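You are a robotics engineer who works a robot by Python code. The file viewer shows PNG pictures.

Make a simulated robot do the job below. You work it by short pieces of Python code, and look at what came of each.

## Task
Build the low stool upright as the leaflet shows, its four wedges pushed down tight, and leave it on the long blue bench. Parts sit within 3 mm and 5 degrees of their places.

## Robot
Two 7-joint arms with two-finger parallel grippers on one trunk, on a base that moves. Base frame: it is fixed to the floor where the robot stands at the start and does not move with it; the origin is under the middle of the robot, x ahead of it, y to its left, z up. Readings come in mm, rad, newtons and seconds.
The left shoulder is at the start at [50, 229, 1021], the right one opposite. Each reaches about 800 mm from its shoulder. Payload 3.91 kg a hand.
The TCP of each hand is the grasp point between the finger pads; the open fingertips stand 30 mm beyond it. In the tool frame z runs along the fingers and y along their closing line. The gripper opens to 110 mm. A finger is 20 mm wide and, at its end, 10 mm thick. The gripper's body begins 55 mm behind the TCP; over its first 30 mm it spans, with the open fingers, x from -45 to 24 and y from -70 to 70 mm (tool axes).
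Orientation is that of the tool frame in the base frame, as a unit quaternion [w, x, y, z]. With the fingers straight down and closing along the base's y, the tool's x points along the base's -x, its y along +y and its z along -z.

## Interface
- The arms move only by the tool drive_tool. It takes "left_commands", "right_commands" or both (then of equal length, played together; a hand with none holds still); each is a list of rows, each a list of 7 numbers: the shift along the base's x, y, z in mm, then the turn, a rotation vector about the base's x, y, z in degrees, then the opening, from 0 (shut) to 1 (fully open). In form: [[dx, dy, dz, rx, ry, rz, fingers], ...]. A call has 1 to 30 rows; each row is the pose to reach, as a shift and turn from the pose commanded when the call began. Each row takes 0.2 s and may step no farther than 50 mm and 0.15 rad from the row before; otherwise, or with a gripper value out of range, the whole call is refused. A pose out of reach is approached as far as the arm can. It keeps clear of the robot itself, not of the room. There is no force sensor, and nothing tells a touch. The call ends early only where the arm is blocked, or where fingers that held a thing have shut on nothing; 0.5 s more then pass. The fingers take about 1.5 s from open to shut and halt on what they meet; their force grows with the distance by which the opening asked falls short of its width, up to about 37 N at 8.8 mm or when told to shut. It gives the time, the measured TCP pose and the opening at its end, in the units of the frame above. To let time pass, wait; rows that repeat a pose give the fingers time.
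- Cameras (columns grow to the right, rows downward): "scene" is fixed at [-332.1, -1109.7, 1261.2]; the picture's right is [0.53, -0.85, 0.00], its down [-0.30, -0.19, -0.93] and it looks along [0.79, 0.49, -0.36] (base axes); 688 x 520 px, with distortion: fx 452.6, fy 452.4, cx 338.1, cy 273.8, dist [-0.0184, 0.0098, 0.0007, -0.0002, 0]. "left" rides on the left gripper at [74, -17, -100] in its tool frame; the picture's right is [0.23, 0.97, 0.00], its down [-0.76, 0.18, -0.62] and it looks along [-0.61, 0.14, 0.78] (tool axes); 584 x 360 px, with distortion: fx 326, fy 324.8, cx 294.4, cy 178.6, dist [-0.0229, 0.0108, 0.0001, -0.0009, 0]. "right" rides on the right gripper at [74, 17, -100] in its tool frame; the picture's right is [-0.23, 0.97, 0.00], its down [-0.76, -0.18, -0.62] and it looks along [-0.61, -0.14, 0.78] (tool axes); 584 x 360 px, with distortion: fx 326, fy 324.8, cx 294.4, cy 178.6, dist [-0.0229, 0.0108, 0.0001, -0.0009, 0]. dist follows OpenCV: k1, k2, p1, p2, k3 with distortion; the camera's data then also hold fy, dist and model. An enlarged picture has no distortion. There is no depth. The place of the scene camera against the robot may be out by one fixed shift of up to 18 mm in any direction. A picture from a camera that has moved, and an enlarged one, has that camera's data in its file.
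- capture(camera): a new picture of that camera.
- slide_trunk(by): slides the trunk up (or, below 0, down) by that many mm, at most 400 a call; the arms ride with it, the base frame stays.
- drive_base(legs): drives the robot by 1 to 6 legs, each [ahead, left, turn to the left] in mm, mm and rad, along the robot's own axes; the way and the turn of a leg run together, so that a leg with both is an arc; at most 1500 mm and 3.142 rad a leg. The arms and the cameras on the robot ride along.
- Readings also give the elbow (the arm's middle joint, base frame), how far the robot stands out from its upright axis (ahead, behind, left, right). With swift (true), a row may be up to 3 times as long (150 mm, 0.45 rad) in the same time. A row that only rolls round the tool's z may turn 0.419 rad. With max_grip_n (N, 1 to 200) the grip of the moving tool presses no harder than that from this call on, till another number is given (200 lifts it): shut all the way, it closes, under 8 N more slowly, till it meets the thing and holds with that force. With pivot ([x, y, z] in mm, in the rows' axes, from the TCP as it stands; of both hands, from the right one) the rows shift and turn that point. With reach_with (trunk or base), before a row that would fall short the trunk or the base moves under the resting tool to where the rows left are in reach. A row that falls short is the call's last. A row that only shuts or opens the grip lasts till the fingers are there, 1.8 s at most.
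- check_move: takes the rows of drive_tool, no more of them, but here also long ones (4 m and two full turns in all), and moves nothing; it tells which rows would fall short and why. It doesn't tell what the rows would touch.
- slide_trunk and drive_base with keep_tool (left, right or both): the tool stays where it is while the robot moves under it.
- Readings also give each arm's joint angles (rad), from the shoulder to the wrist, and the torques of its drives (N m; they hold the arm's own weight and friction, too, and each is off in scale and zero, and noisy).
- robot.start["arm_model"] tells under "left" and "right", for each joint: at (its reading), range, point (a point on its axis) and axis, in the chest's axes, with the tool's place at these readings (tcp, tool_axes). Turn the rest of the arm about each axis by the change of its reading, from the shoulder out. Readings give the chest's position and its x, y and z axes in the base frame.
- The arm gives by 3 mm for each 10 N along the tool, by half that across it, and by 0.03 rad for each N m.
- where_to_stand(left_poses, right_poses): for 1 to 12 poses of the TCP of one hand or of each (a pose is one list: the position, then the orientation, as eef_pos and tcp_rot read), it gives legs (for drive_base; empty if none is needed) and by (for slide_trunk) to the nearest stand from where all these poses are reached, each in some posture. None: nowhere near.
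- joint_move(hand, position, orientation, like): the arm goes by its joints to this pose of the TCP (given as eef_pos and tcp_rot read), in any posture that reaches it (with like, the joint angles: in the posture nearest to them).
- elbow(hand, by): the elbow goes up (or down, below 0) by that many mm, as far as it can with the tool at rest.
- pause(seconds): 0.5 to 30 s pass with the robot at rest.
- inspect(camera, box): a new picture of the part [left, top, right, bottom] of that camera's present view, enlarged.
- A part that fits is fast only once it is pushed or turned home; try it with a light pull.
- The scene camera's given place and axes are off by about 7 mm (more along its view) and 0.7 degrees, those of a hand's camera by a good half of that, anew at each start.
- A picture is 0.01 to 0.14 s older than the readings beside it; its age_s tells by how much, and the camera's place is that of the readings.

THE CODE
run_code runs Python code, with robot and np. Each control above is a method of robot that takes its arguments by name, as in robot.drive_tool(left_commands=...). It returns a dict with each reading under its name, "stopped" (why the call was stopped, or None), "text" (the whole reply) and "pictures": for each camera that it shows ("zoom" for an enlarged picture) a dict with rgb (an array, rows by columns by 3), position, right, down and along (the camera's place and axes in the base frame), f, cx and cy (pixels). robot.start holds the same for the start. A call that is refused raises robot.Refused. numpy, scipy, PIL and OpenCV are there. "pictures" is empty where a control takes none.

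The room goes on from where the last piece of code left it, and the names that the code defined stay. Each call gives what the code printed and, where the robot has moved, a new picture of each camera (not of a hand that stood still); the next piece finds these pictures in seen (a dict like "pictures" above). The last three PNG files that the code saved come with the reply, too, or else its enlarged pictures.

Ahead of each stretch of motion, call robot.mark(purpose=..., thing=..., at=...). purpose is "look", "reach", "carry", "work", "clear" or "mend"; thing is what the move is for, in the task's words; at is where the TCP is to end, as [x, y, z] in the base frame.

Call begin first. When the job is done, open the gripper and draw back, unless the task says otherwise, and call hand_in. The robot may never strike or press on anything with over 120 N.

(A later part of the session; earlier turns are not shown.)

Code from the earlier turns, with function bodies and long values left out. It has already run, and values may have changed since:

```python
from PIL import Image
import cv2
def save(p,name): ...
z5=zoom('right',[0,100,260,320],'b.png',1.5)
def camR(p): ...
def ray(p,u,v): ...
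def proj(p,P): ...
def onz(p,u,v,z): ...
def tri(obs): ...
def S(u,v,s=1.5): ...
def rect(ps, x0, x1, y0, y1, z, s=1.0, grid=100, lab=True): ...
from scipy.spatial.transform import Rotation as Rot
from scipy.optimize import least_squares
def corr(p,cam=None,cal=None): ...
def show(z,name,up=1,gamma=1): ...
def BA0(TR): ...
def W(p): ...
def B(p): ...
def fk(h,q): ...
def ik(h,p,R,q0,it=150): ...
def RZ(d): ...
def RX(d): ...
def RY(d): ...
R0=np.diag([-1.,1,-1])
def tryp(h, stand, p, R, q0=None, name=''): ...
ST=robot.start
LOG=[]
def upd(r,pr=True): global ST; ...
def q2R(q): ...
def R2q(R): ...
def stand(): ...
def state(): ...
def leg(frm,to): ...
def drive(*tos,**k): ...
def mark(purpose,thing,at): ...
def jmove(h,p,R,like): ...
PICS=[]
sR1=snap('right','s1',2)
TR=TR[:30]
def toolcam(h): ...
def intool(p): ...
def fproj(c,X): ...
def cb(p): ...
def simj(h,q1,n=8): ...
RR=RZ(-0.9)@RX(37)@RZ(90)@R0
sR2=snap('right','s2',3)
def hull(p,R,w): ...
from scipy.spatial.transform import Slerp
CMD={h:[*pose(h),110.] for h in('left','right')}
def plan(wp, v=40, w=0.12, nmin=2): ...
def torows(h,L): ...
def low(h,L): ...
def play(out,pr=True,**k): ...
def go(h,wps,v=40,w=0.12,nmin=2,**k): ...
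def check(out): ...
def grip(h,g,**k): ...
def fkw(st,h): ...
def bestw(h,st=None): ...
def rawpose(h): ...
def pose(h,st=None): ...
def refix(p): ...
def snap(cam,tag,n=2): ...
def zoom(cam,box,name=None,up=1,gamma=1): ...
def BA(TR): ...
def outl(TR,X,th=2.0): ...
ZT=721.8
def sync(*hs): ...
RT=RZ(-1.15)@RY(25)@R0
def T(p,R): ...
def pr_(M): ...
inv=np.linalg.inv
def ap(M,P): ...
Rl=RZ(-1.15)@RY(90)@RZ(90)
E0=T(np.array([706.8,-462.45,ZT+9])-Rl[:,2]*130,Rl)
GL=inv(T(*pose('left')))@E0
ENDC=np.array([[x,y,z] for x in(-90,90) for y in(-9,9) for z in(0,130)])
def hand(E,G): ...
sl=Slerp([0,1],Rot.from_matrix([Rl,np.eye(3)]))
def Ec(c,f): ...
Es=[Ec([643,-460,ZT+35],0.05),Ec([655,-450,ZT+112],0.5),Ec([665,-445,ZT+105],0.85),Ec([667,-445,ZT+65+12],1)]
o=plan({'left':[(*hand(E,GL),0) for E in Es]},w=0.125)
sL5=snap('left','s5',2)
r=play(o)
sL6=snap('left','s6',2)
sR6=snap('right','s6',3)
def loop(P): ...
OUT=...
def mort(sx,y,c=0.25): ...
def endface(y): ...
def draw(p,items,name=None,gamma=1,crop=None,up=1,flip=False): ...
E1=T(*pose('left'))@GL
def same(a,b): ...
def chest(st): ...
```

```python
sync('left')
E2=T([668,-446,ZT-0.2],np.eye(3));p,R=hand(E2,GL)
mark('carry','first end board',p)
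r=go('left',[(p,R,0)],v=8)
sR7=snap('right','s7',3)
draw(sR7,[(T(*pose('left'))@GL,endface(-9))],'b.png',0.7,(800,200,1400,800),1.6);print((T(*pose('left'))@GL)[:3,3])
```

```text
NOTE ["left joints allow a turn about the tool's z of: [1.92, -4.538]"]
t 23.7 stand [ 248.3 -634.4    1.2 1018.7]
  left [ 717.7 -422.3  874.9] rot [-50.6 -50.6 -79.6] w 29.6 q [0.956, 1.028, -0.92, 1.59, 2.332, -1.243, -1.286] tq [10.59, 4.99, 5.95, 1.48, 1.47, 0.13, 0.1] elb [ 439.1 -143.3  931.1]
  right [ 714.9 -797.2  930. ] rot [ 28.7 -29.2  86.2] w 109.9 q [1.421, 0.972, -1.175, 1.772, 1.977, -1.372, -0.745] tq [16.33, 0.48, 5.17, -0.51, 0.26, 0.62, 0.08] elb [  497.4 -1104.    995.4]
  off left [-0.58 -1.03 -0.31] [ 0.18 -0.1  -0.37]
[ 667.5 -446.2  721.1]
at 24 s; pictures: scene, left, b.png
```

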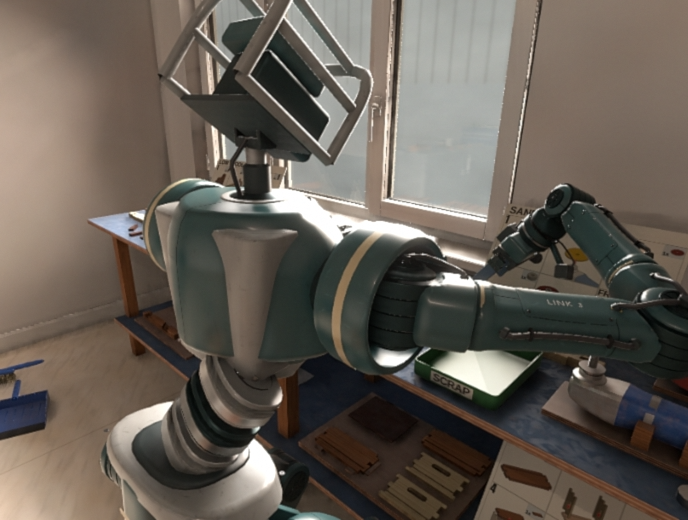

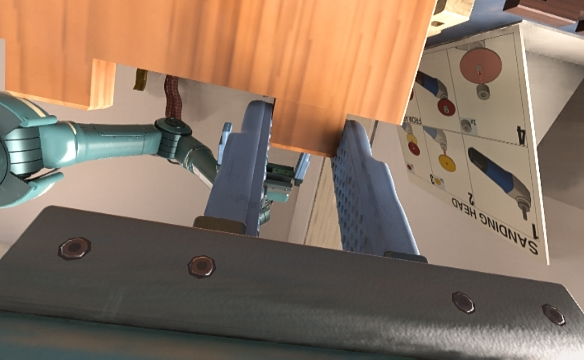

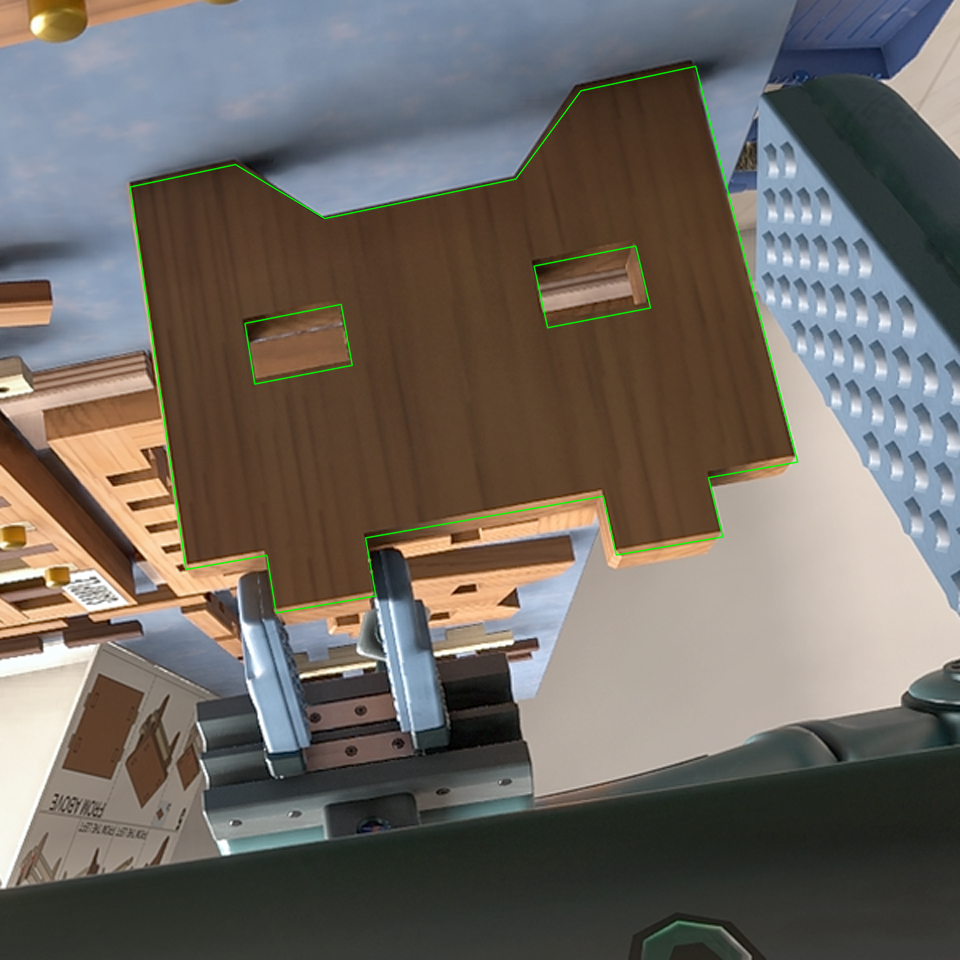

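```python
mark('clear','first end board',CMD['left'][0])
r=grip('left',50,pr=False)
PRl=np.array([861.3,-795,ZT+32])
Rn=CMD['left'][1];sl=Slerp([0,1],Rot.from_matrix([Rn,RZ(-0.4)@R0]))
p0=CMD['left'][0]
sync('right');pr0=CMD['right'][0];pre=PRl-RR[:,2]*50
o=plan({'left':[(p0+[0,8,36],sl(0.08).as_matrix(),52),([690,-430,ZT+208],sl(0.55).as_matrix(),55),([667.5,-446.2,ZT+195],sl(1).as_matrix(),55)],
        'right':[(pr0+(pre-pr0)*[.15,.1,.04],RR,105),(pr0+(pre-pr0)*[.75,.6,.45],RR,85),(pre,RR,64)]},w=0.125)
check(o);print(low('left',o['left']).T)
mark('reach','first end board and first rail',[667.5,-446.2,ZT+102])
r=play(o)
sL8=snap('left','s8',2);sR8=snap('right','s8',2)
RO=[(-15,184),(15,184),(15,120),(20,120),(20,-120),(15,-120),(15,-184),(-15,-184),(-15,-120),(-20,-120),(-20,120),(-15,120)]
def railface(z): return loop([np.array([x,y,z],float) for x,y in RO])+sum([loop([np.array([x,s*y,z]) for x,y in((-6.25,137),(6.25,137),(6.25,155.5),(-6.25,155.5))]) for s in(1,-1)],[])
RB0=T([861,-810.4,ZT+10],RZ(-0.9))
E2=T([667.5,-446.2,ZT],RZ(-0.4))
draw(sL8,[(E2,endface(-9)+endface(9))],'a.png',0.8);draw(sR8,[(RB0,railface(10))],'b.png',0.8);
```

```text
NOTE ["left joints allow a turn about the tool's z of: [1.92, -4.538]"]
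  off left [-0.09 -0.49 -0.5 ] [ 0.18 -0.07 -0.26]
every row is in reach
left 17 rows; lowest finger, body above bench [144.5 124.1]
right 17 rows; lowest finger, body above bench [42.  92.1]
[[144.5 163.4 166.  167.7 168.7 169.3 169.4 169.3 169.1 168.8 168.5 168.2 167.7 167.1 166.3 165.5 165. ]
 [124.1 152.8 168.6 183.9 196.7 208.9 216.8 221.5 225.9 230.3 234.6 238.5 242.2 245.4 247.9 249.4 250. ]]
NOTE ["left joints allow a turn about the tool's z of: [4.014, -1.92]", "right joints allow a turn about the tool's z of: [4.363, -1.571]"]
t 28.2 stand [ 248.3 -634.4    1.2 1021.4]
  left [ 667.  -445.9  916.2] rot [ 0.1  0.1 -0.2] w 53.6 q [1.618, 0.794, -1.354, 1.913, 1.689, -1.798, 1.112] tq [9.64, -1.54, 4.87, -0.72, -0.02, 0.0, -0.05] elb [ 520.3 -191.6 1036.3]
  right [ 861.1 -826.1  793.3] rot [ 28.6 -29.1  85.6] w 64.1 q [1.285, 0.585, -1.23, 0.911, 1.895, -1.372, -1.312] tq [22.38, 1.39, 4.11, 0.61, 0.36, 0.32, 0.12] elb [  565.5 -1012.9   951.6]
  off left [-0.47  0.35 -0.57] [0.13 0.11 0.24]
  off right [ 0.25 -0.98 -0.47] [-0.02 -0.01 -0.1 ]
at 28 s; pictures: scene, right, left, a.png, b.png
```

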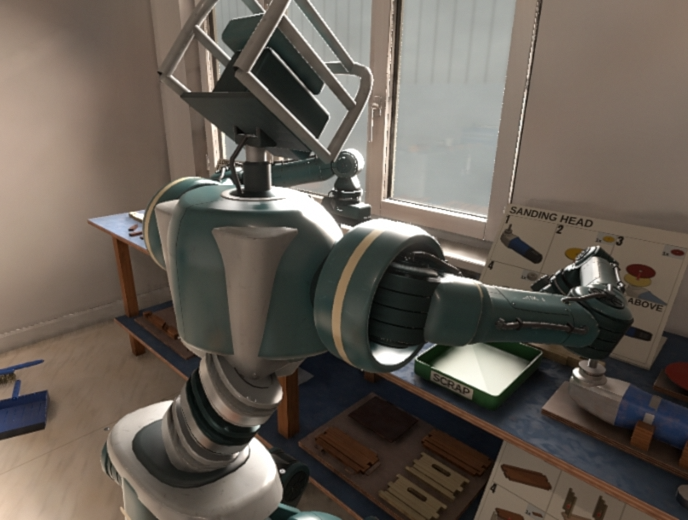

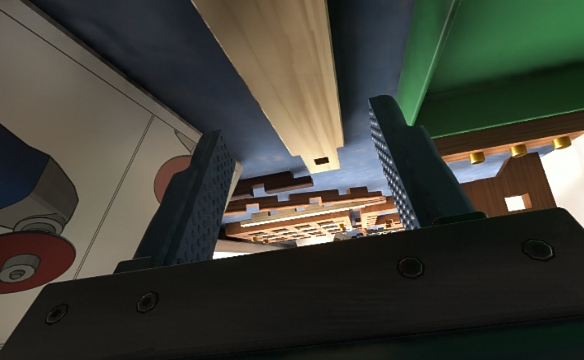

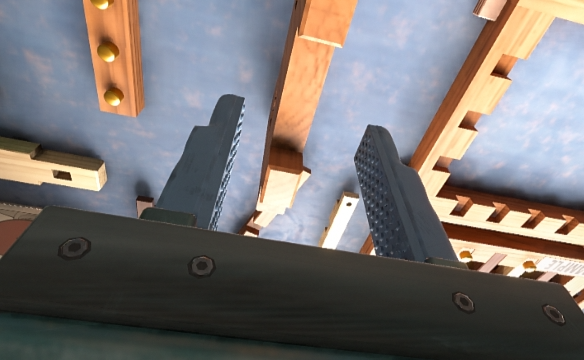

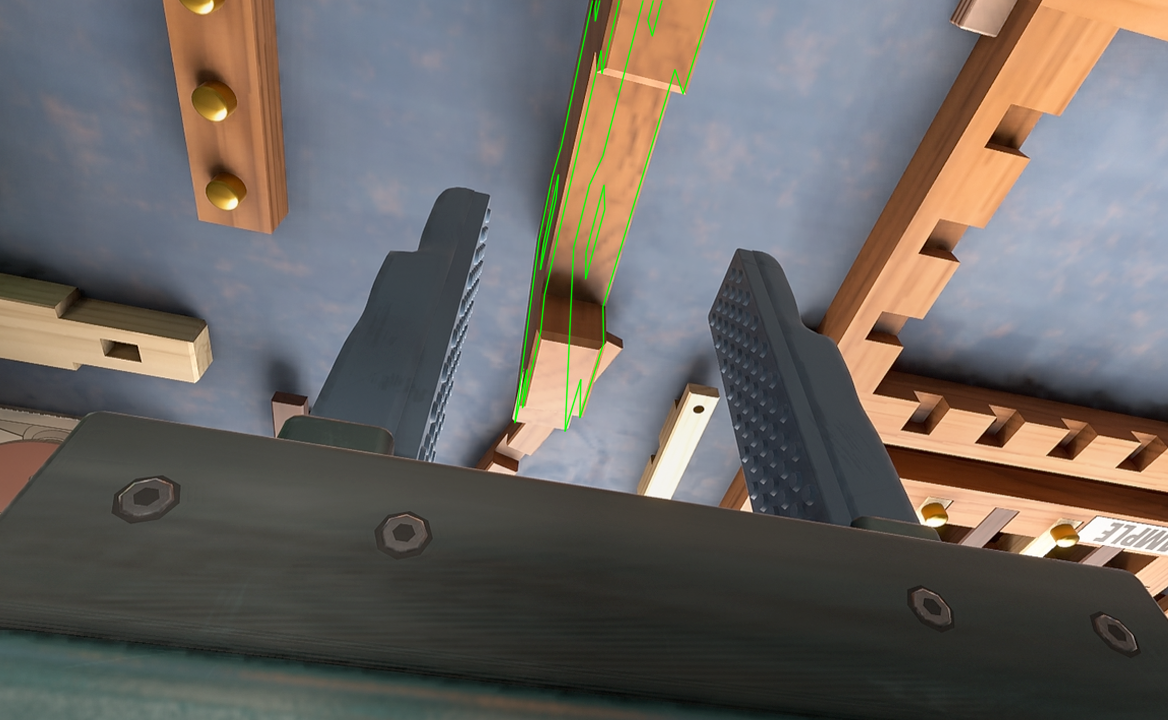

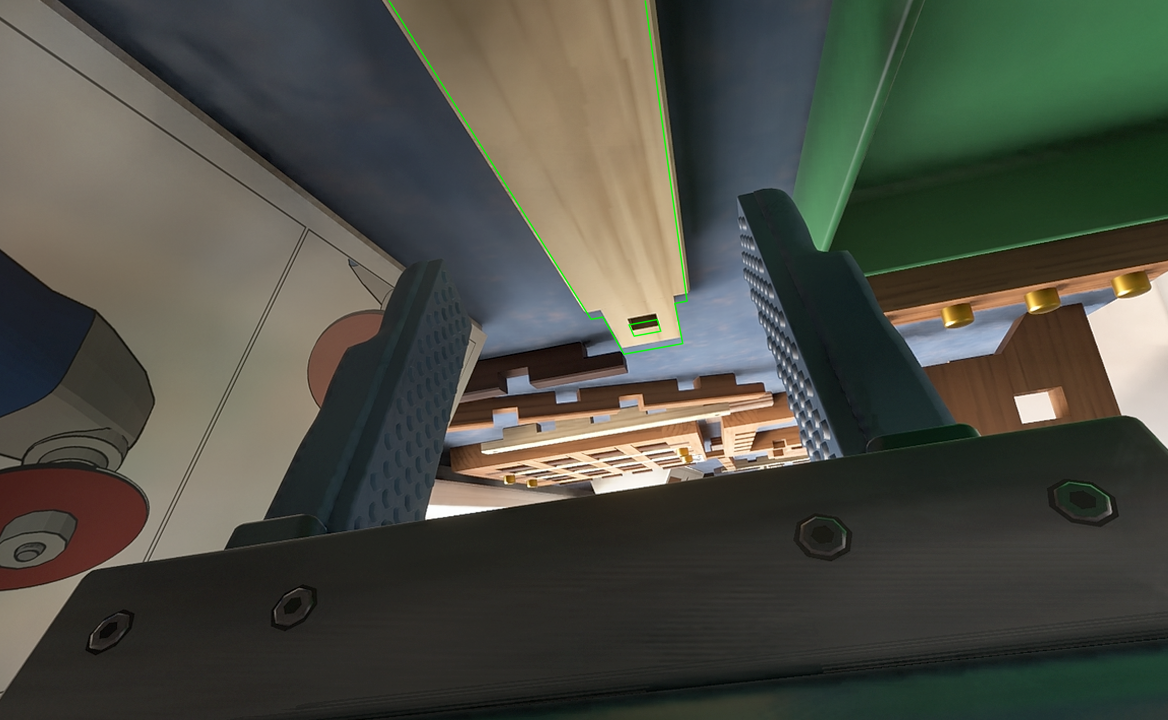

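```python
zl8=zoom('left',[10,130,120,198],'a.png',2,0.8)
zr8=zoom('right',[272,125,370,185],'b.png',2,0.8)
im=sR2['rgb'][0:260,300:620];Image.fromarray(im).resize((1280,1040),Image.LANCZOS).save('c.png')
```

```text
at 28 s; pictures: a.png, b.png, c.png
```

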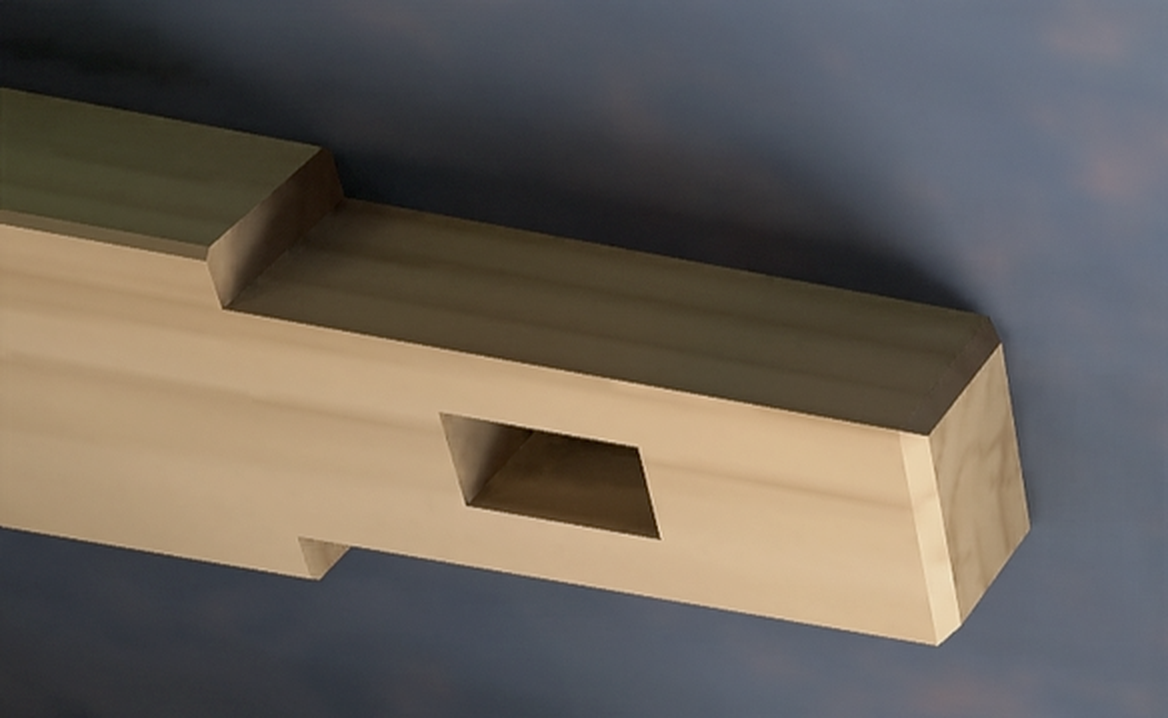

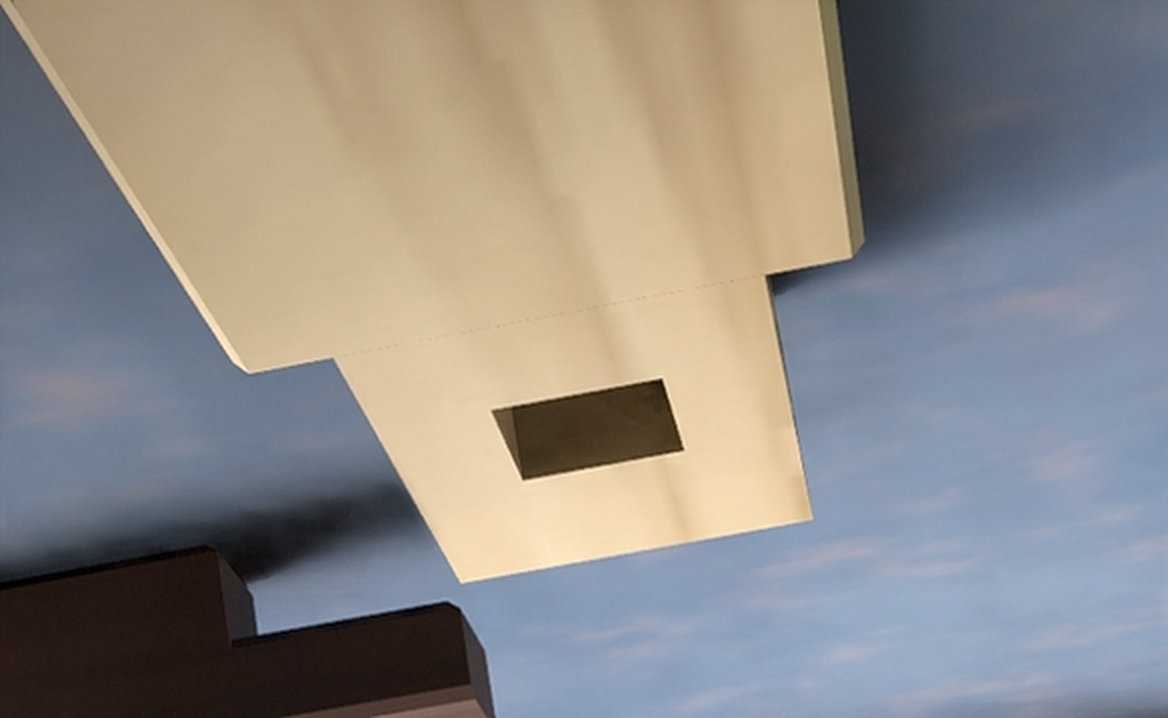

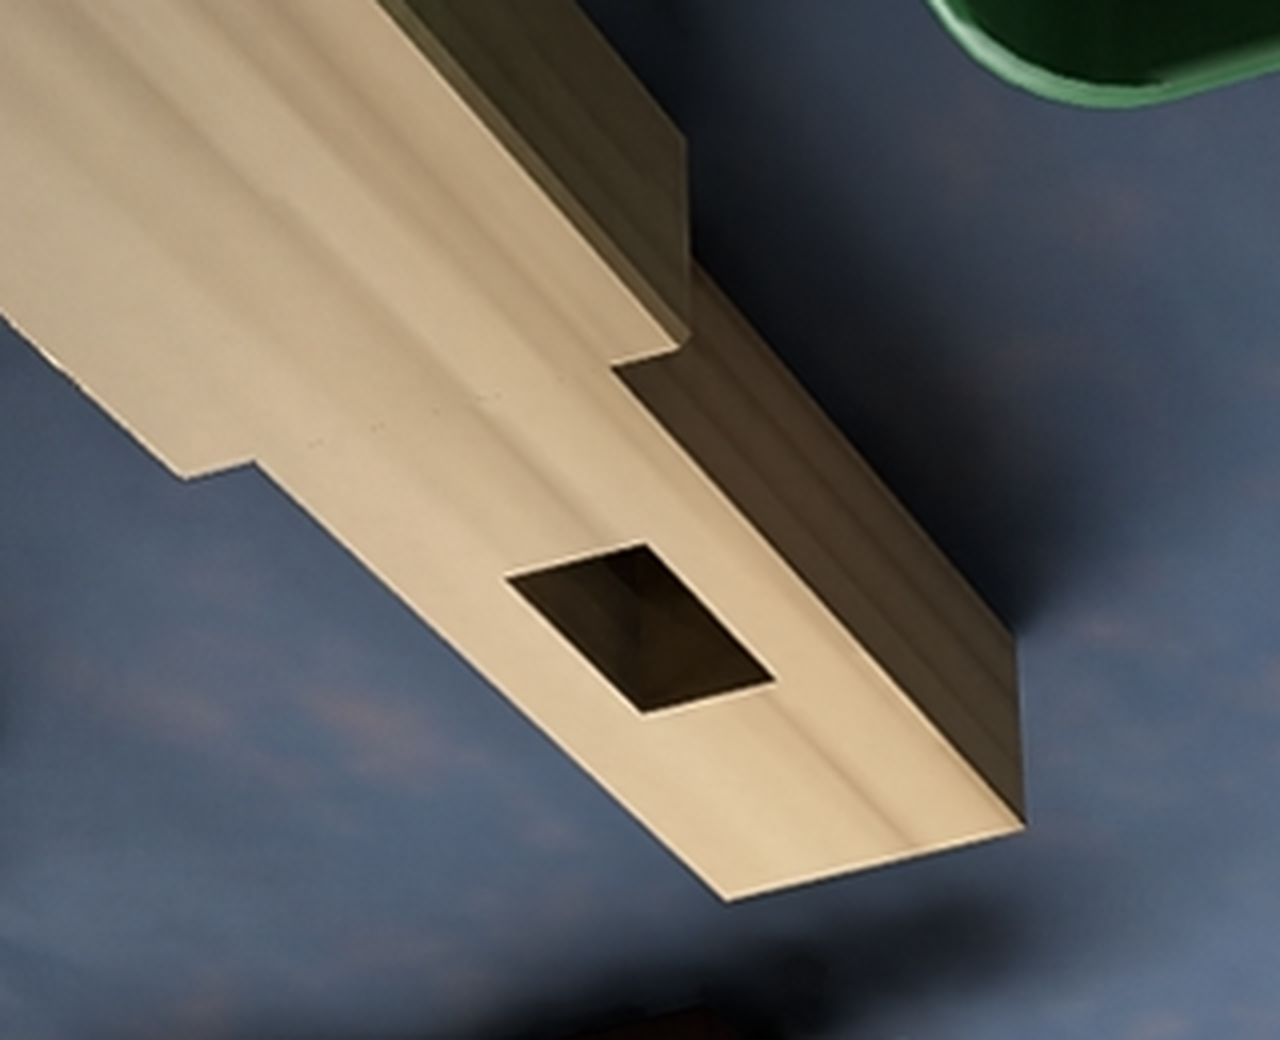

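```python
zl8['view']='L8';sL8['view']='L8';zr8['view']='R8';sR8['view']='R8'
for p in PICS+[zl8,zr8]: refix(p)
def C4(u,v): a,b=S(u,v,4);return a+300,b
n0=len(TR)
for a,b,c in [((439,412),(663,378),(645,542)),((467,506),(491,409),(503,578)),((662,540),(523,480),(643,714)),((638,446),(684,450),(777,680)),
              ((224,308),(765,275),(609,367)),((298,537),(333,358),(256,461)),((900,432),(812,519),(1026,828)),((936,646),(461,583),(729,903))]:
    TR.append(dict(obs=[(zl8,*S(*a,2)),(zr8,*S(*b,2)),(sR2,*C4(*c))],pl='rail'))
TR[19]['obs']+=[(sL8,698,409)]
TR[17]['obs']=TR[16]['obs'][:2]; TR[18]['obs']=[o for o in TR[18]['obs'] if o[0] is not z5]
X=BA(TR);outl(TR,X,2.5)
Y=B(X[n0:])
with np.printoptions(precision=2):
    print(Y);print((Y-(Y[4]+Y[5])/2)@RZ(-0.9))
    c=cb(zl8)
    for dz in(18,19,20): print(dz,(fproj(c,Y[4]-[0,0,dz])+.5)*2-.5)
    print(onz(cb(zr8),*S(864,243,2),Y[4][2]-1)-onz(cb(zr8),*S(234,362,2),Y[4][2]-1))
    print(onz(cb(sR1),204,381,Y[4][2]),onz(cb(sR1),558,323,Y[4][2]))
```

```text
[[-6.4  15.69  7.2  -0.47  0.15 -0.84]
 [-2.86 -0.87  1.59 -0.57 -0.33 -0.2 ]
 [-0.64 -0.34  0.7   0.1  -0.24 -0.14]] 
 [[1.47 1.24 1.52 0.06 0.07 0.04]
 [0.28 0.35 0.62 0.09 0.08 0.06]
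 [0.29 0.36 0.59 0.07 0.05 0.05]] 
 ['L0', 'L1', 'L2', 'L3', 'L8', 'R0', 'R1', 'R2', 'R8'] 
 [[-0.04  0.08 -0.06 -0.02 -0.01  0.  ]
 [-0.23  0.4   0.13 -0.02 -0.   -0.03]
 [ 1.96 -0.09 -0.03  0.    0.02  0.  ]
 [-0.03 -0.05 -0.11  0.    0.   -0.  ]
 [-0.01 -0.4   0.04  0.03  0.    0.03]
 [-0.03 -0.06  0.02  0.04  0.01 -0.  ]
 [-0.15  0.01  0.09 -0.01 -0.02  0.01]
 [-0.15  0.22 -0.08 -0.02 -0.   -0.02]
 [ 0.02  0.1  -0.   -0.01  0.    0.  ]] ['end', 'frame', 'rail', 'sh'] [739.57 745.21 739.45 231.23   9.79   1.01  29.75] [0.47 0.56 0.49 1.27 0.16 0.24 0.39] 0.6111166223715786 5.602455641189558
[np.float64(377.76), np.float64(295.82), np.float64(109.79), np.float64(179.0), np.float64(130.04), np.float64(30.51), np.float64(30.39)]
[[ 856.87 -673.79  739.49]
 [ 869.64 -673.96  739.4 ]
 [ 869.92 -654.98  739.43]
 [ 857.16 -654.93  739.43]
 [ 847.85 -691.68  739.43]
 [ 878.09 -692.16  739.49]
 [ 848.99 -628.36  739.41]
 [ 878.96 -628.97  739.5 ]]
[[ -6.39  18.03   0.03]
 [  6.39  18.06  -0.06]
 [  6.37  37.04  -0.03]
 [ -6.39  36.89  -0.03]
 [-15.12   0.    -0.03]
 [ 15.12  -0.     0.03]
 [-14.98  63.33  -0.05]
 [ 15.    63.19   0.04]]
18 [[334.29 207.34]]
19 [[340.18 201.95]]
20 [[346.03 196.58]]
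[-44.13   1.04   0.  ]
[ 860.41 -960.19  739.43] [ 864.16 -664.56  739.43]
at 28 s; pictures: none, as the robot has not moved
```

```python
ZT=719.7
RO=[(-15,183.3),(15,183.3),(15,120),(21,120),(21,-120),(15,-120),(15,-183.3),(-15,-183.3),(-15,-120),(-21,-120),(-21,120),(-15,120)]
def railface(z): return loop([np.array([x,y,z],float) for x,y in RO])+sum([loop([np.array([x,s*y,z]) for x,y in((-6.4,138),(6.4,138),(6.4,157),(-6.4,157))]) for s in(1,-1)],[])
RB0=T([861.4,-811.9,ZT+10],RZ(-0.75))
RR=RZ(-0.75)@RX(37)@RZ(90)@R0
PRl=np.array([861.6,-795,ZT+32.3])
sync('left','right')
mark('reach','first end board and first rail',[667.5,-446.2,ZT+103])
r=play(plan({'left':[([667.3,-446.2,ZT+103],RZ(-0.4)@R0,34)],'right':[(PRl,RR,56)]},v=30))
sL9=snap('left','s9',2);sR9=snap('right','s9',2)
E2=T([667.5,-446.2,ZT],RZ(-0.4))
draw(sL9,[(E2,endface(-10)+endface(10))],'a.png',0.8);draw(sR9,[(RB0,railface(10)),(E2,endface(-10))],'b.png',0.8);
```

```text
NOTE ["left joints allow a turn about the tool's z of: [4.014, -1.92]", "right joints allow a turn about the tool's z of: [4.363, -1.571]"]
t 29.8 stand [ 248.3 -634.4    1.2 1021.4]
  left [ 667.  -445.6  821.4] rot [-0.5  0.1 -0.6] w 33.0 q [1.433, 0.824, -1.436, 1.953, 1.501, -1.63, 1.089] tq [9.96, 0.35, 5.06, 0.35, 0.05, -0.08, 0.04] elb [ 511.5 -187.   994.7]
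  right [ 861.5 -793.6  752.2] rot [ 28.6 -29.2  85.6] w 57.0 q [1.222, 0.511, -1.234, 0.878, 1.861, -1.293, -1.318] tq [21.62, 0.92, 3.83, 0.96, 0.34, 0.4, 0.07] elb [ 571.7 -993.1  931.4]
  off left [-0.34  0.61 -1.28] [-0.46  0.07 -0.19]
  off right [-0.14  1.38  0.2 ] [ 0.03 -0.07 -0.24]
at 30 s; pictures: scene, right, left, a.png, b.png
```

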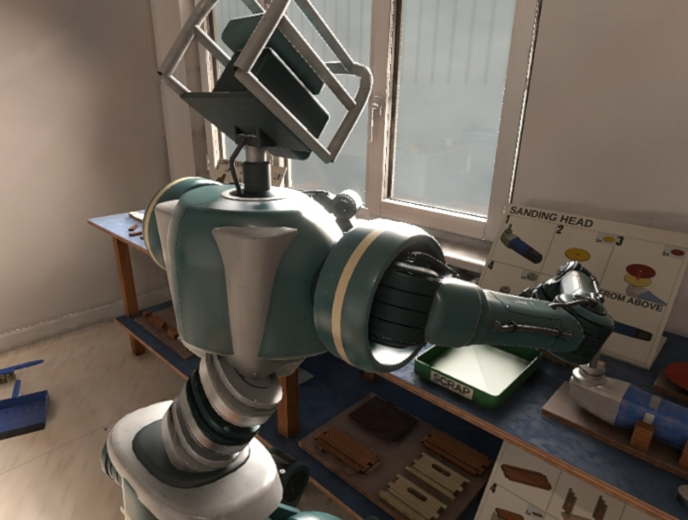

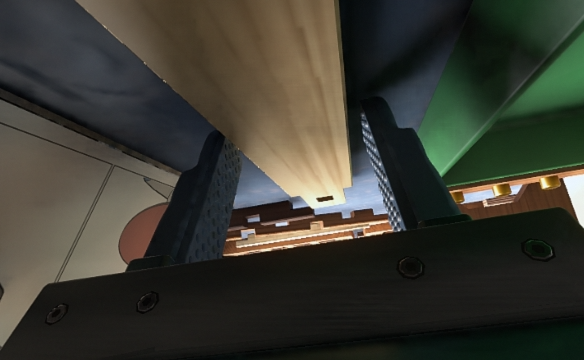

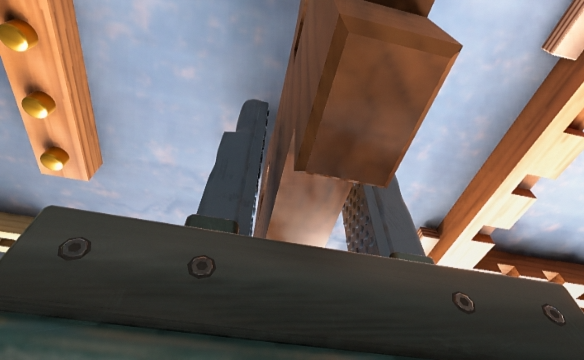

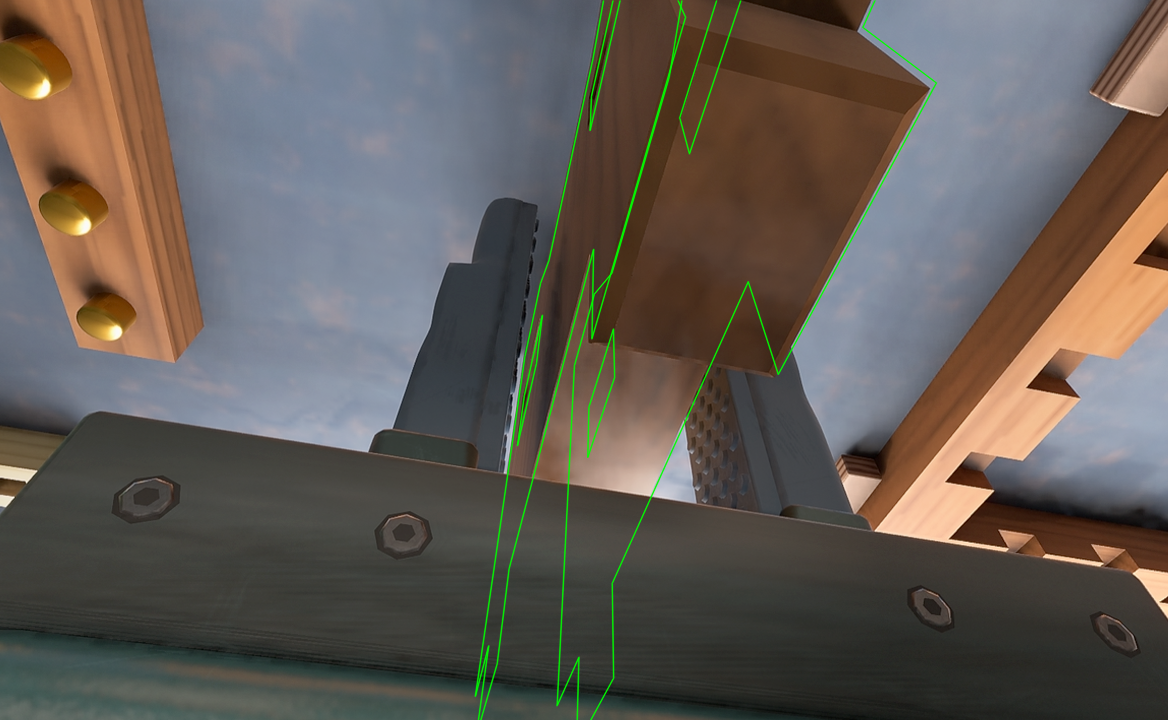

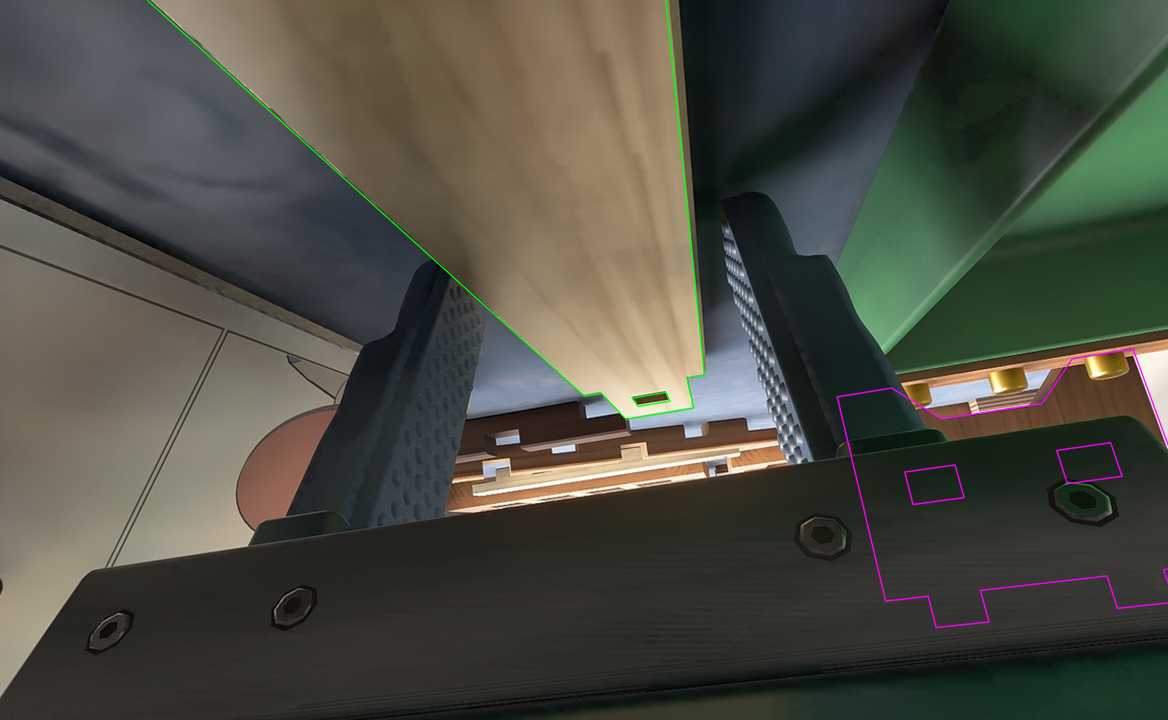

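```python
r=play({h:[(*CMD[h][:2],0)] for h in('left','right')})
pl_,Rl_=pose('left')
GL=inv(T(pl_,Rl_))@E2; GR=inv(T(*pose('right')))@RB0
with np.printoptions(precision=3): print(GL,GR)
def square(G,axis):
    # the pads square the part's given axis to the tool's y and centre it
    R=G[:3,:3];v=R[:,axis];t=np.array([0,np.sign(v[1]),0.]);G=G.copy();G[:3,:3]=Rot.from_rotvec(np.cross(v,t)).as_matrix()@R;G[1,3]=0;return G
GL=square(GL,1);GR=square(GR,0)
assert 17<ST['left_grip_width']<21 and 41<ST['right_grip_width']<45
EH=T([680,-446,ZT+55],np.eye(3))
def railin(E,sx,gap): return E@T([45*sx,-10-120-gap,65],np.eye(3))    # gap: shoulder to the inner face
sync('left','right')
pL,RL=hand(EH,GL);pR,RRn=hand(railin(EH,-1,65.3+12),GR)
p0=CMD['right'][0]
o=plan({'left':[(CMD['left'][0]+[1,0,25],None,0),(pL-[3,0,6],RL,0),(pL,RL,0)],'right':[(p0+[-4,4,60],None,0),([740,pR[1]-45,pR[2]-3],RRn,0),(pR,RRn,0)]})
check(o)
mark('carry','first rail',pR)
r=play(o)
sL10=snap('left','s10',2);zr=zoom('right',[278,175,376,235])
def Eh(): return T(*pose('left'))@GL
def Rh(): return T(*pose('right'))@GR
draw(sL10,[(Eh(),endface(-10)),(Rh(),railface(10))],'a.png',0.8);draw(zr,[(Eh(),endface(-10)),(Rh(),railface(10))],'b.png',0.7,up=2);
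```

```text
NOTE ["left joints allow a turn about the tool's z of: [4.014, -1.92]", "right joints allow a turn about the tool's z of: [4.363, -1.571]"]
t 30.9 stand [ 248.3 -634.4    1.2 1021.4]
  left [ 667.  -445.6  821.4] rot [-0.5  0.1 -0.5] w 20.2 q [1.433, 0.824, -1.436, 1.953, 1.501, -1.63, 1.091] tq [9.84, 0.06, 4.8, 0.41, 0.0, -0.07, -0.01] elb [ 511.5 -187.   994.7]
  right [ 861.4 -793.   752.3] rot [ 28.7 -29.2  86. ] w 43.6 q [1.222, 0.508, -1.232, 0.874, 1.861, -1.297, -1.325] tq [22.24, 0.91, 3.99, 0.57, 0.41, 0.31, 0.07] elb [ 571.5 -990.4  932.1]
  off left [-0.34  0.62 -1.28] [-0.46  0.07 -0.08]
  off right [-0.24  1.99  0.31] [ 0.08 -0.12  0.13]
[[ -1.      0.001   0.001  -0.657]
 [  0.001   1.     -0.008   0.211]
 [ -0.001  -0.008  -1.    101.723]
 [  0.      0.      0.      1.   ]] [[ 0.003 -0.798 -0.603 28.701]
 [-1.    -0.002 -0.002 -0.199]
 [ 0.     0.603 -0.798  6.653]
 [ 0.     0.     0.     1.   ]]
every row is in reach
left 11 rows; lowest finger, body above bench [ 78.6 163. ]
right 11 rows; lowest finger, body above bench [19.6 69.4]
NOTE ["left joints allow a turn about the tool's z of: [4.014, -1.92]", "right joints allow a turn about the tool's z of: [3.142, -2.793]"]
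t 33.6 stand [ 248.3 -634.4    1.2 1022. ]
  left [ 679.3 -447.6  877.6] rot [ 0.   0.2 -0.2] w 20.2 q [1.532, 0.782, -1.374, 1.888, 1.6, -1.742, 1.082] tq [10.92, 0.26, 5.9, 0.0, 0.01, -0.08, -0.02] elb [ 523.3 -192.9 1016.5]
  right [ 634.3 -634.8  865.6] rot [ 29.2 -29.1  86.5] w 43.6 q [1.354, 0.677, -1.342, 2.058, 1.597, -1.093, -0.218] tq [17.28, -0.71, 5.86, -0.18, 0.18, 0.91, 0.02] elb [  558.6 -1036.1   970.8]
  off left [-0.13 -1.64  1.17] [ 0.01  0.1  -0.16]
  off right [-0.72 -0.39  3.25] [ 0.13  0.05 -0.04]
at 34 s; pictures: scene, right, left, a.png, b.png
```

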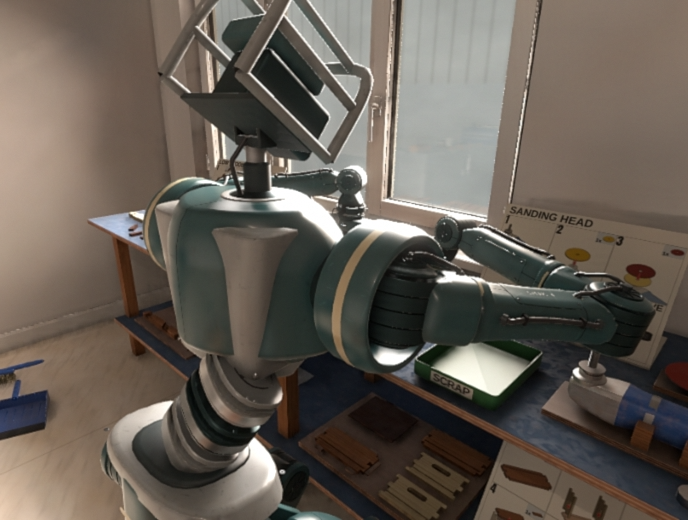

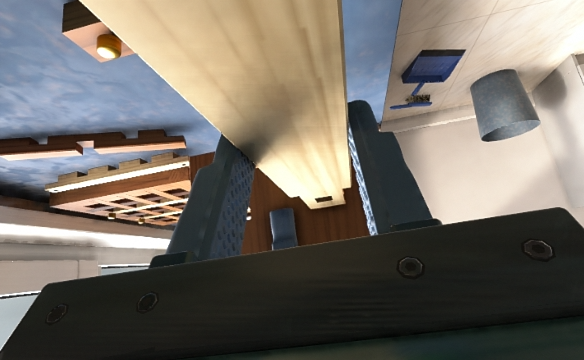

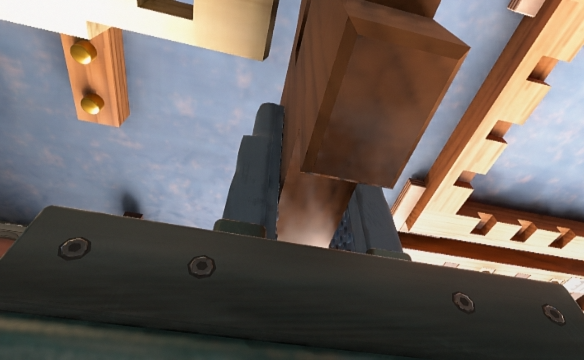

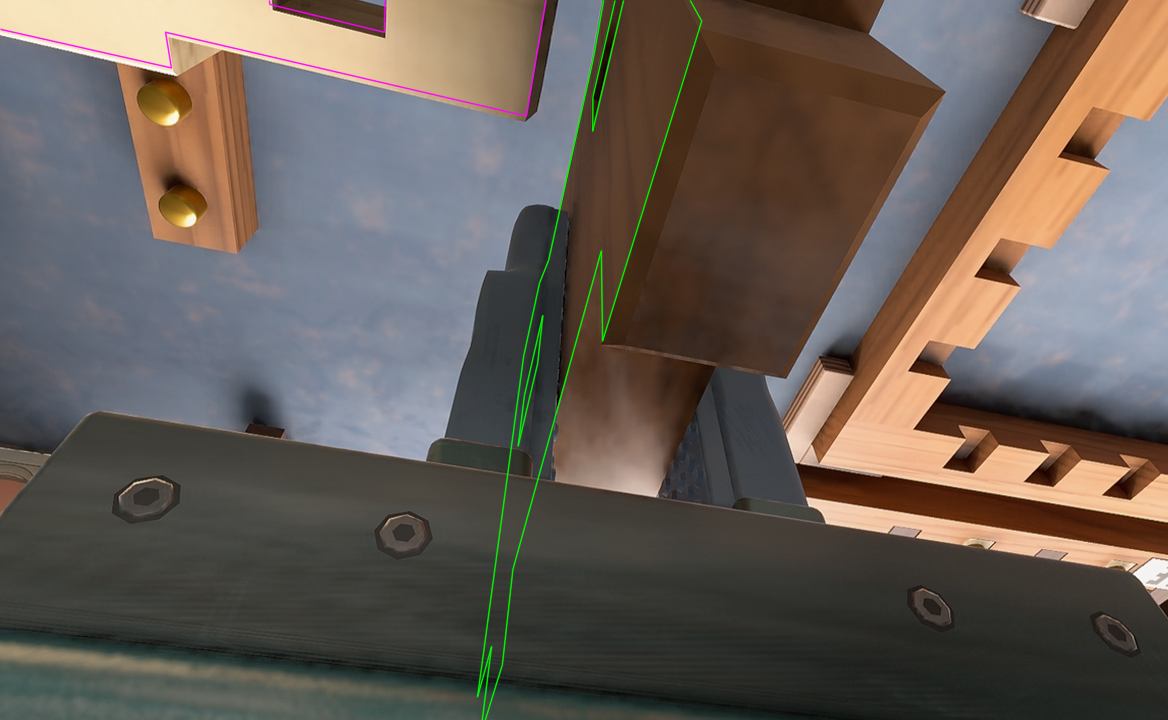

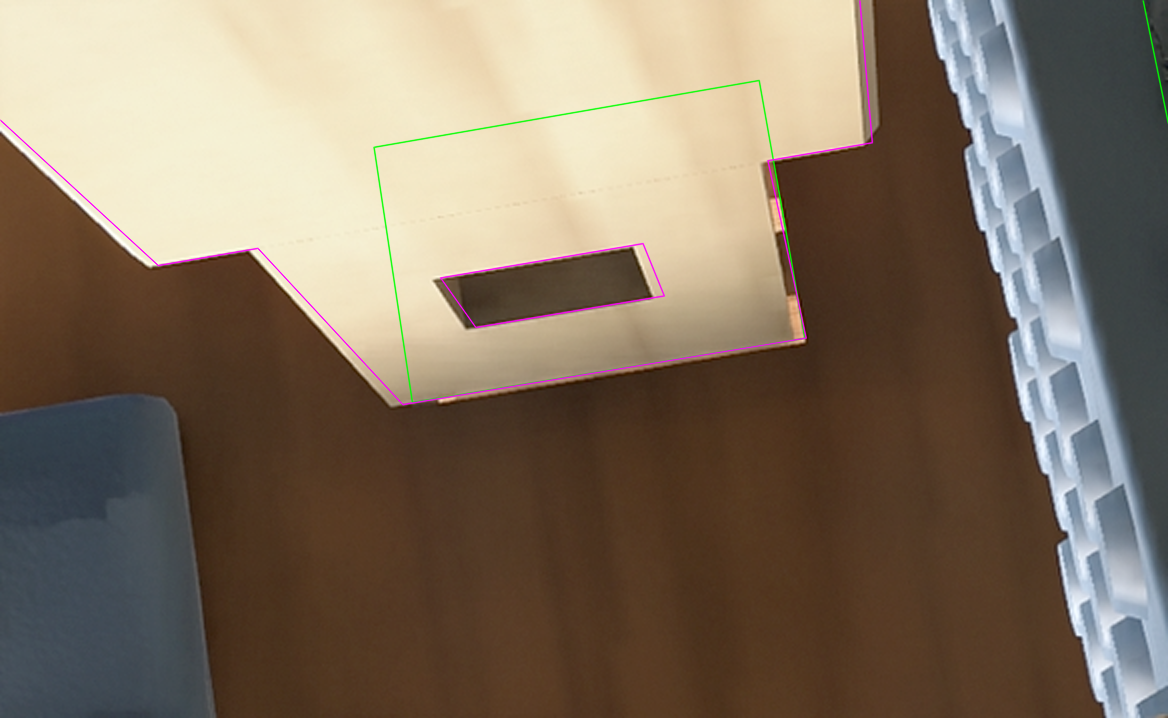

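```python
def fitpts(M,obs,sig=(2,2,2,1,1,1),piv=(0,0,0),px=1.0):
    piv=np.array(piv,float)
    def D(v): R=Rot.from_rotvec(np.radians(v[3:])).as_matrix();return M@T(v[:3]+piv-R@piv,R)
    cs=[(cb(p),np.array(P,float),np.array(uv,float)) for p,P,uv in obs]
    s=least_squares(lambda v:np.concatenate([v/np.array(sig)]+[(fproj(c,ap(D(v),P))-uv).ravel()/px for c,P,uv in cs]),np.zeros(6))
    with np.printoptions(precision=2): print('fit',s.x,'rms px',np.sqrt(np.mean(s.fun[6:]**2))*px)
    return D(s.x)
RP=[(6.4,138,10),(-6.4,138,10),(-6.4,157,10),(6.4,157,10),(15,120,10),(-15,120,10),(15,183.3,10),(-15,183.3,10)]
M=fitpts(Rh(),[(zr,RP,[S(*x,2) for x in[(432,280),(633,248),(653,298),(467,329),(249,251),(761,163),(390,407),(794,341)]])],sig=(.3,1,.3,.5,.3,.5),piv=(0,30,0))
GR=inv(T(*pose('right')))@M
def rel(E,Rl,sx,end=1):
    D=inv(E)@Rl
    with np.printoptions(precision=2): print('tip vs mortise',ap(D,[0,185.3*end,0])-[45*sx,-10*end,65],'angles',np.degrees(Rot.from_matrix(D[:3,:3]).as_rotvec()))
Em=fitpts(Eh(),[(zr,[(-60.25,-10,75.25)],[S(805,343,2)])],sig=(1,.01,1,.01,.01,.01));dE=Em@inv(Eh())
rel(Em,Rh(),-1)
sync('right');p,R=hand(railin(Em,-1,65.3+2),GR)
mark('work','first rail',hand(railin(Em,-1,0),GR)[0])
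r=go('right',[(p,R,0)],v=10)
rel(dE@Eh(),Rh(),-1)
zl=zoom('left',[200,0,330,80]);zr=zoom('right',[278,175,376,235])
draw(zl,[(Eh(),endface(-10)),(Rh(),railface(10))],'a.png',0.8,up=2);draw(zr,[(dE@Eh(),endface(-10)),(Rh(),railface(10))],'b.png',0.7,up=2);
```

```text
fit [-0.08  0.03  0.09 -0.    0.   -0.35] rms px 0.4407790548891565
fit [ 0.03  0.    0.39 -0.    0.   -0.  ] rms px 0.04284288900682372
tip vs mortise [  0.45 -10.8    2.07] angles [ 0.12 -0.06 -0.23]
NOTE ["right joints allow a turn about the tool's z of: [3.142, -2.793]"]
t 34.5 stand [ 248.3 -634.4    1.2 1022. ]
  left [ 679.3 -447.6  877.8] rot [ 0.   0.2 -0.2] w 20.2 q [1.532, 0.782, -1.374, 1.888, 1.6, -1.742, 1.082] tq [11.26, -0.11, 5.55, 0.03, 0.0, -0.09, 0.06] elb [ 523.3 -192.9 1016.5]
  right [ 635.5 -627.5  861.5] rot [ 29.1 -29.1  86.5] w 43.6 q [1.349, 0.653, -1.351, 2.044, 1.578, -1.086, -0.208] tq [17.85, -0.79, 6.02, -0.37, 0.16, 0.93, 0.04] elb [  558.6 -1031.3   968.7]
  off right [ 0.97 -1.53 -2.28] [ 0.13 -0.09 -0.27]
tip vs mortise [ 1.78 -3.51 -2.09] angles [ 0.13 -0.09 -0.27]
at 35 s; pictures: scene, right, a.png, b.png
```

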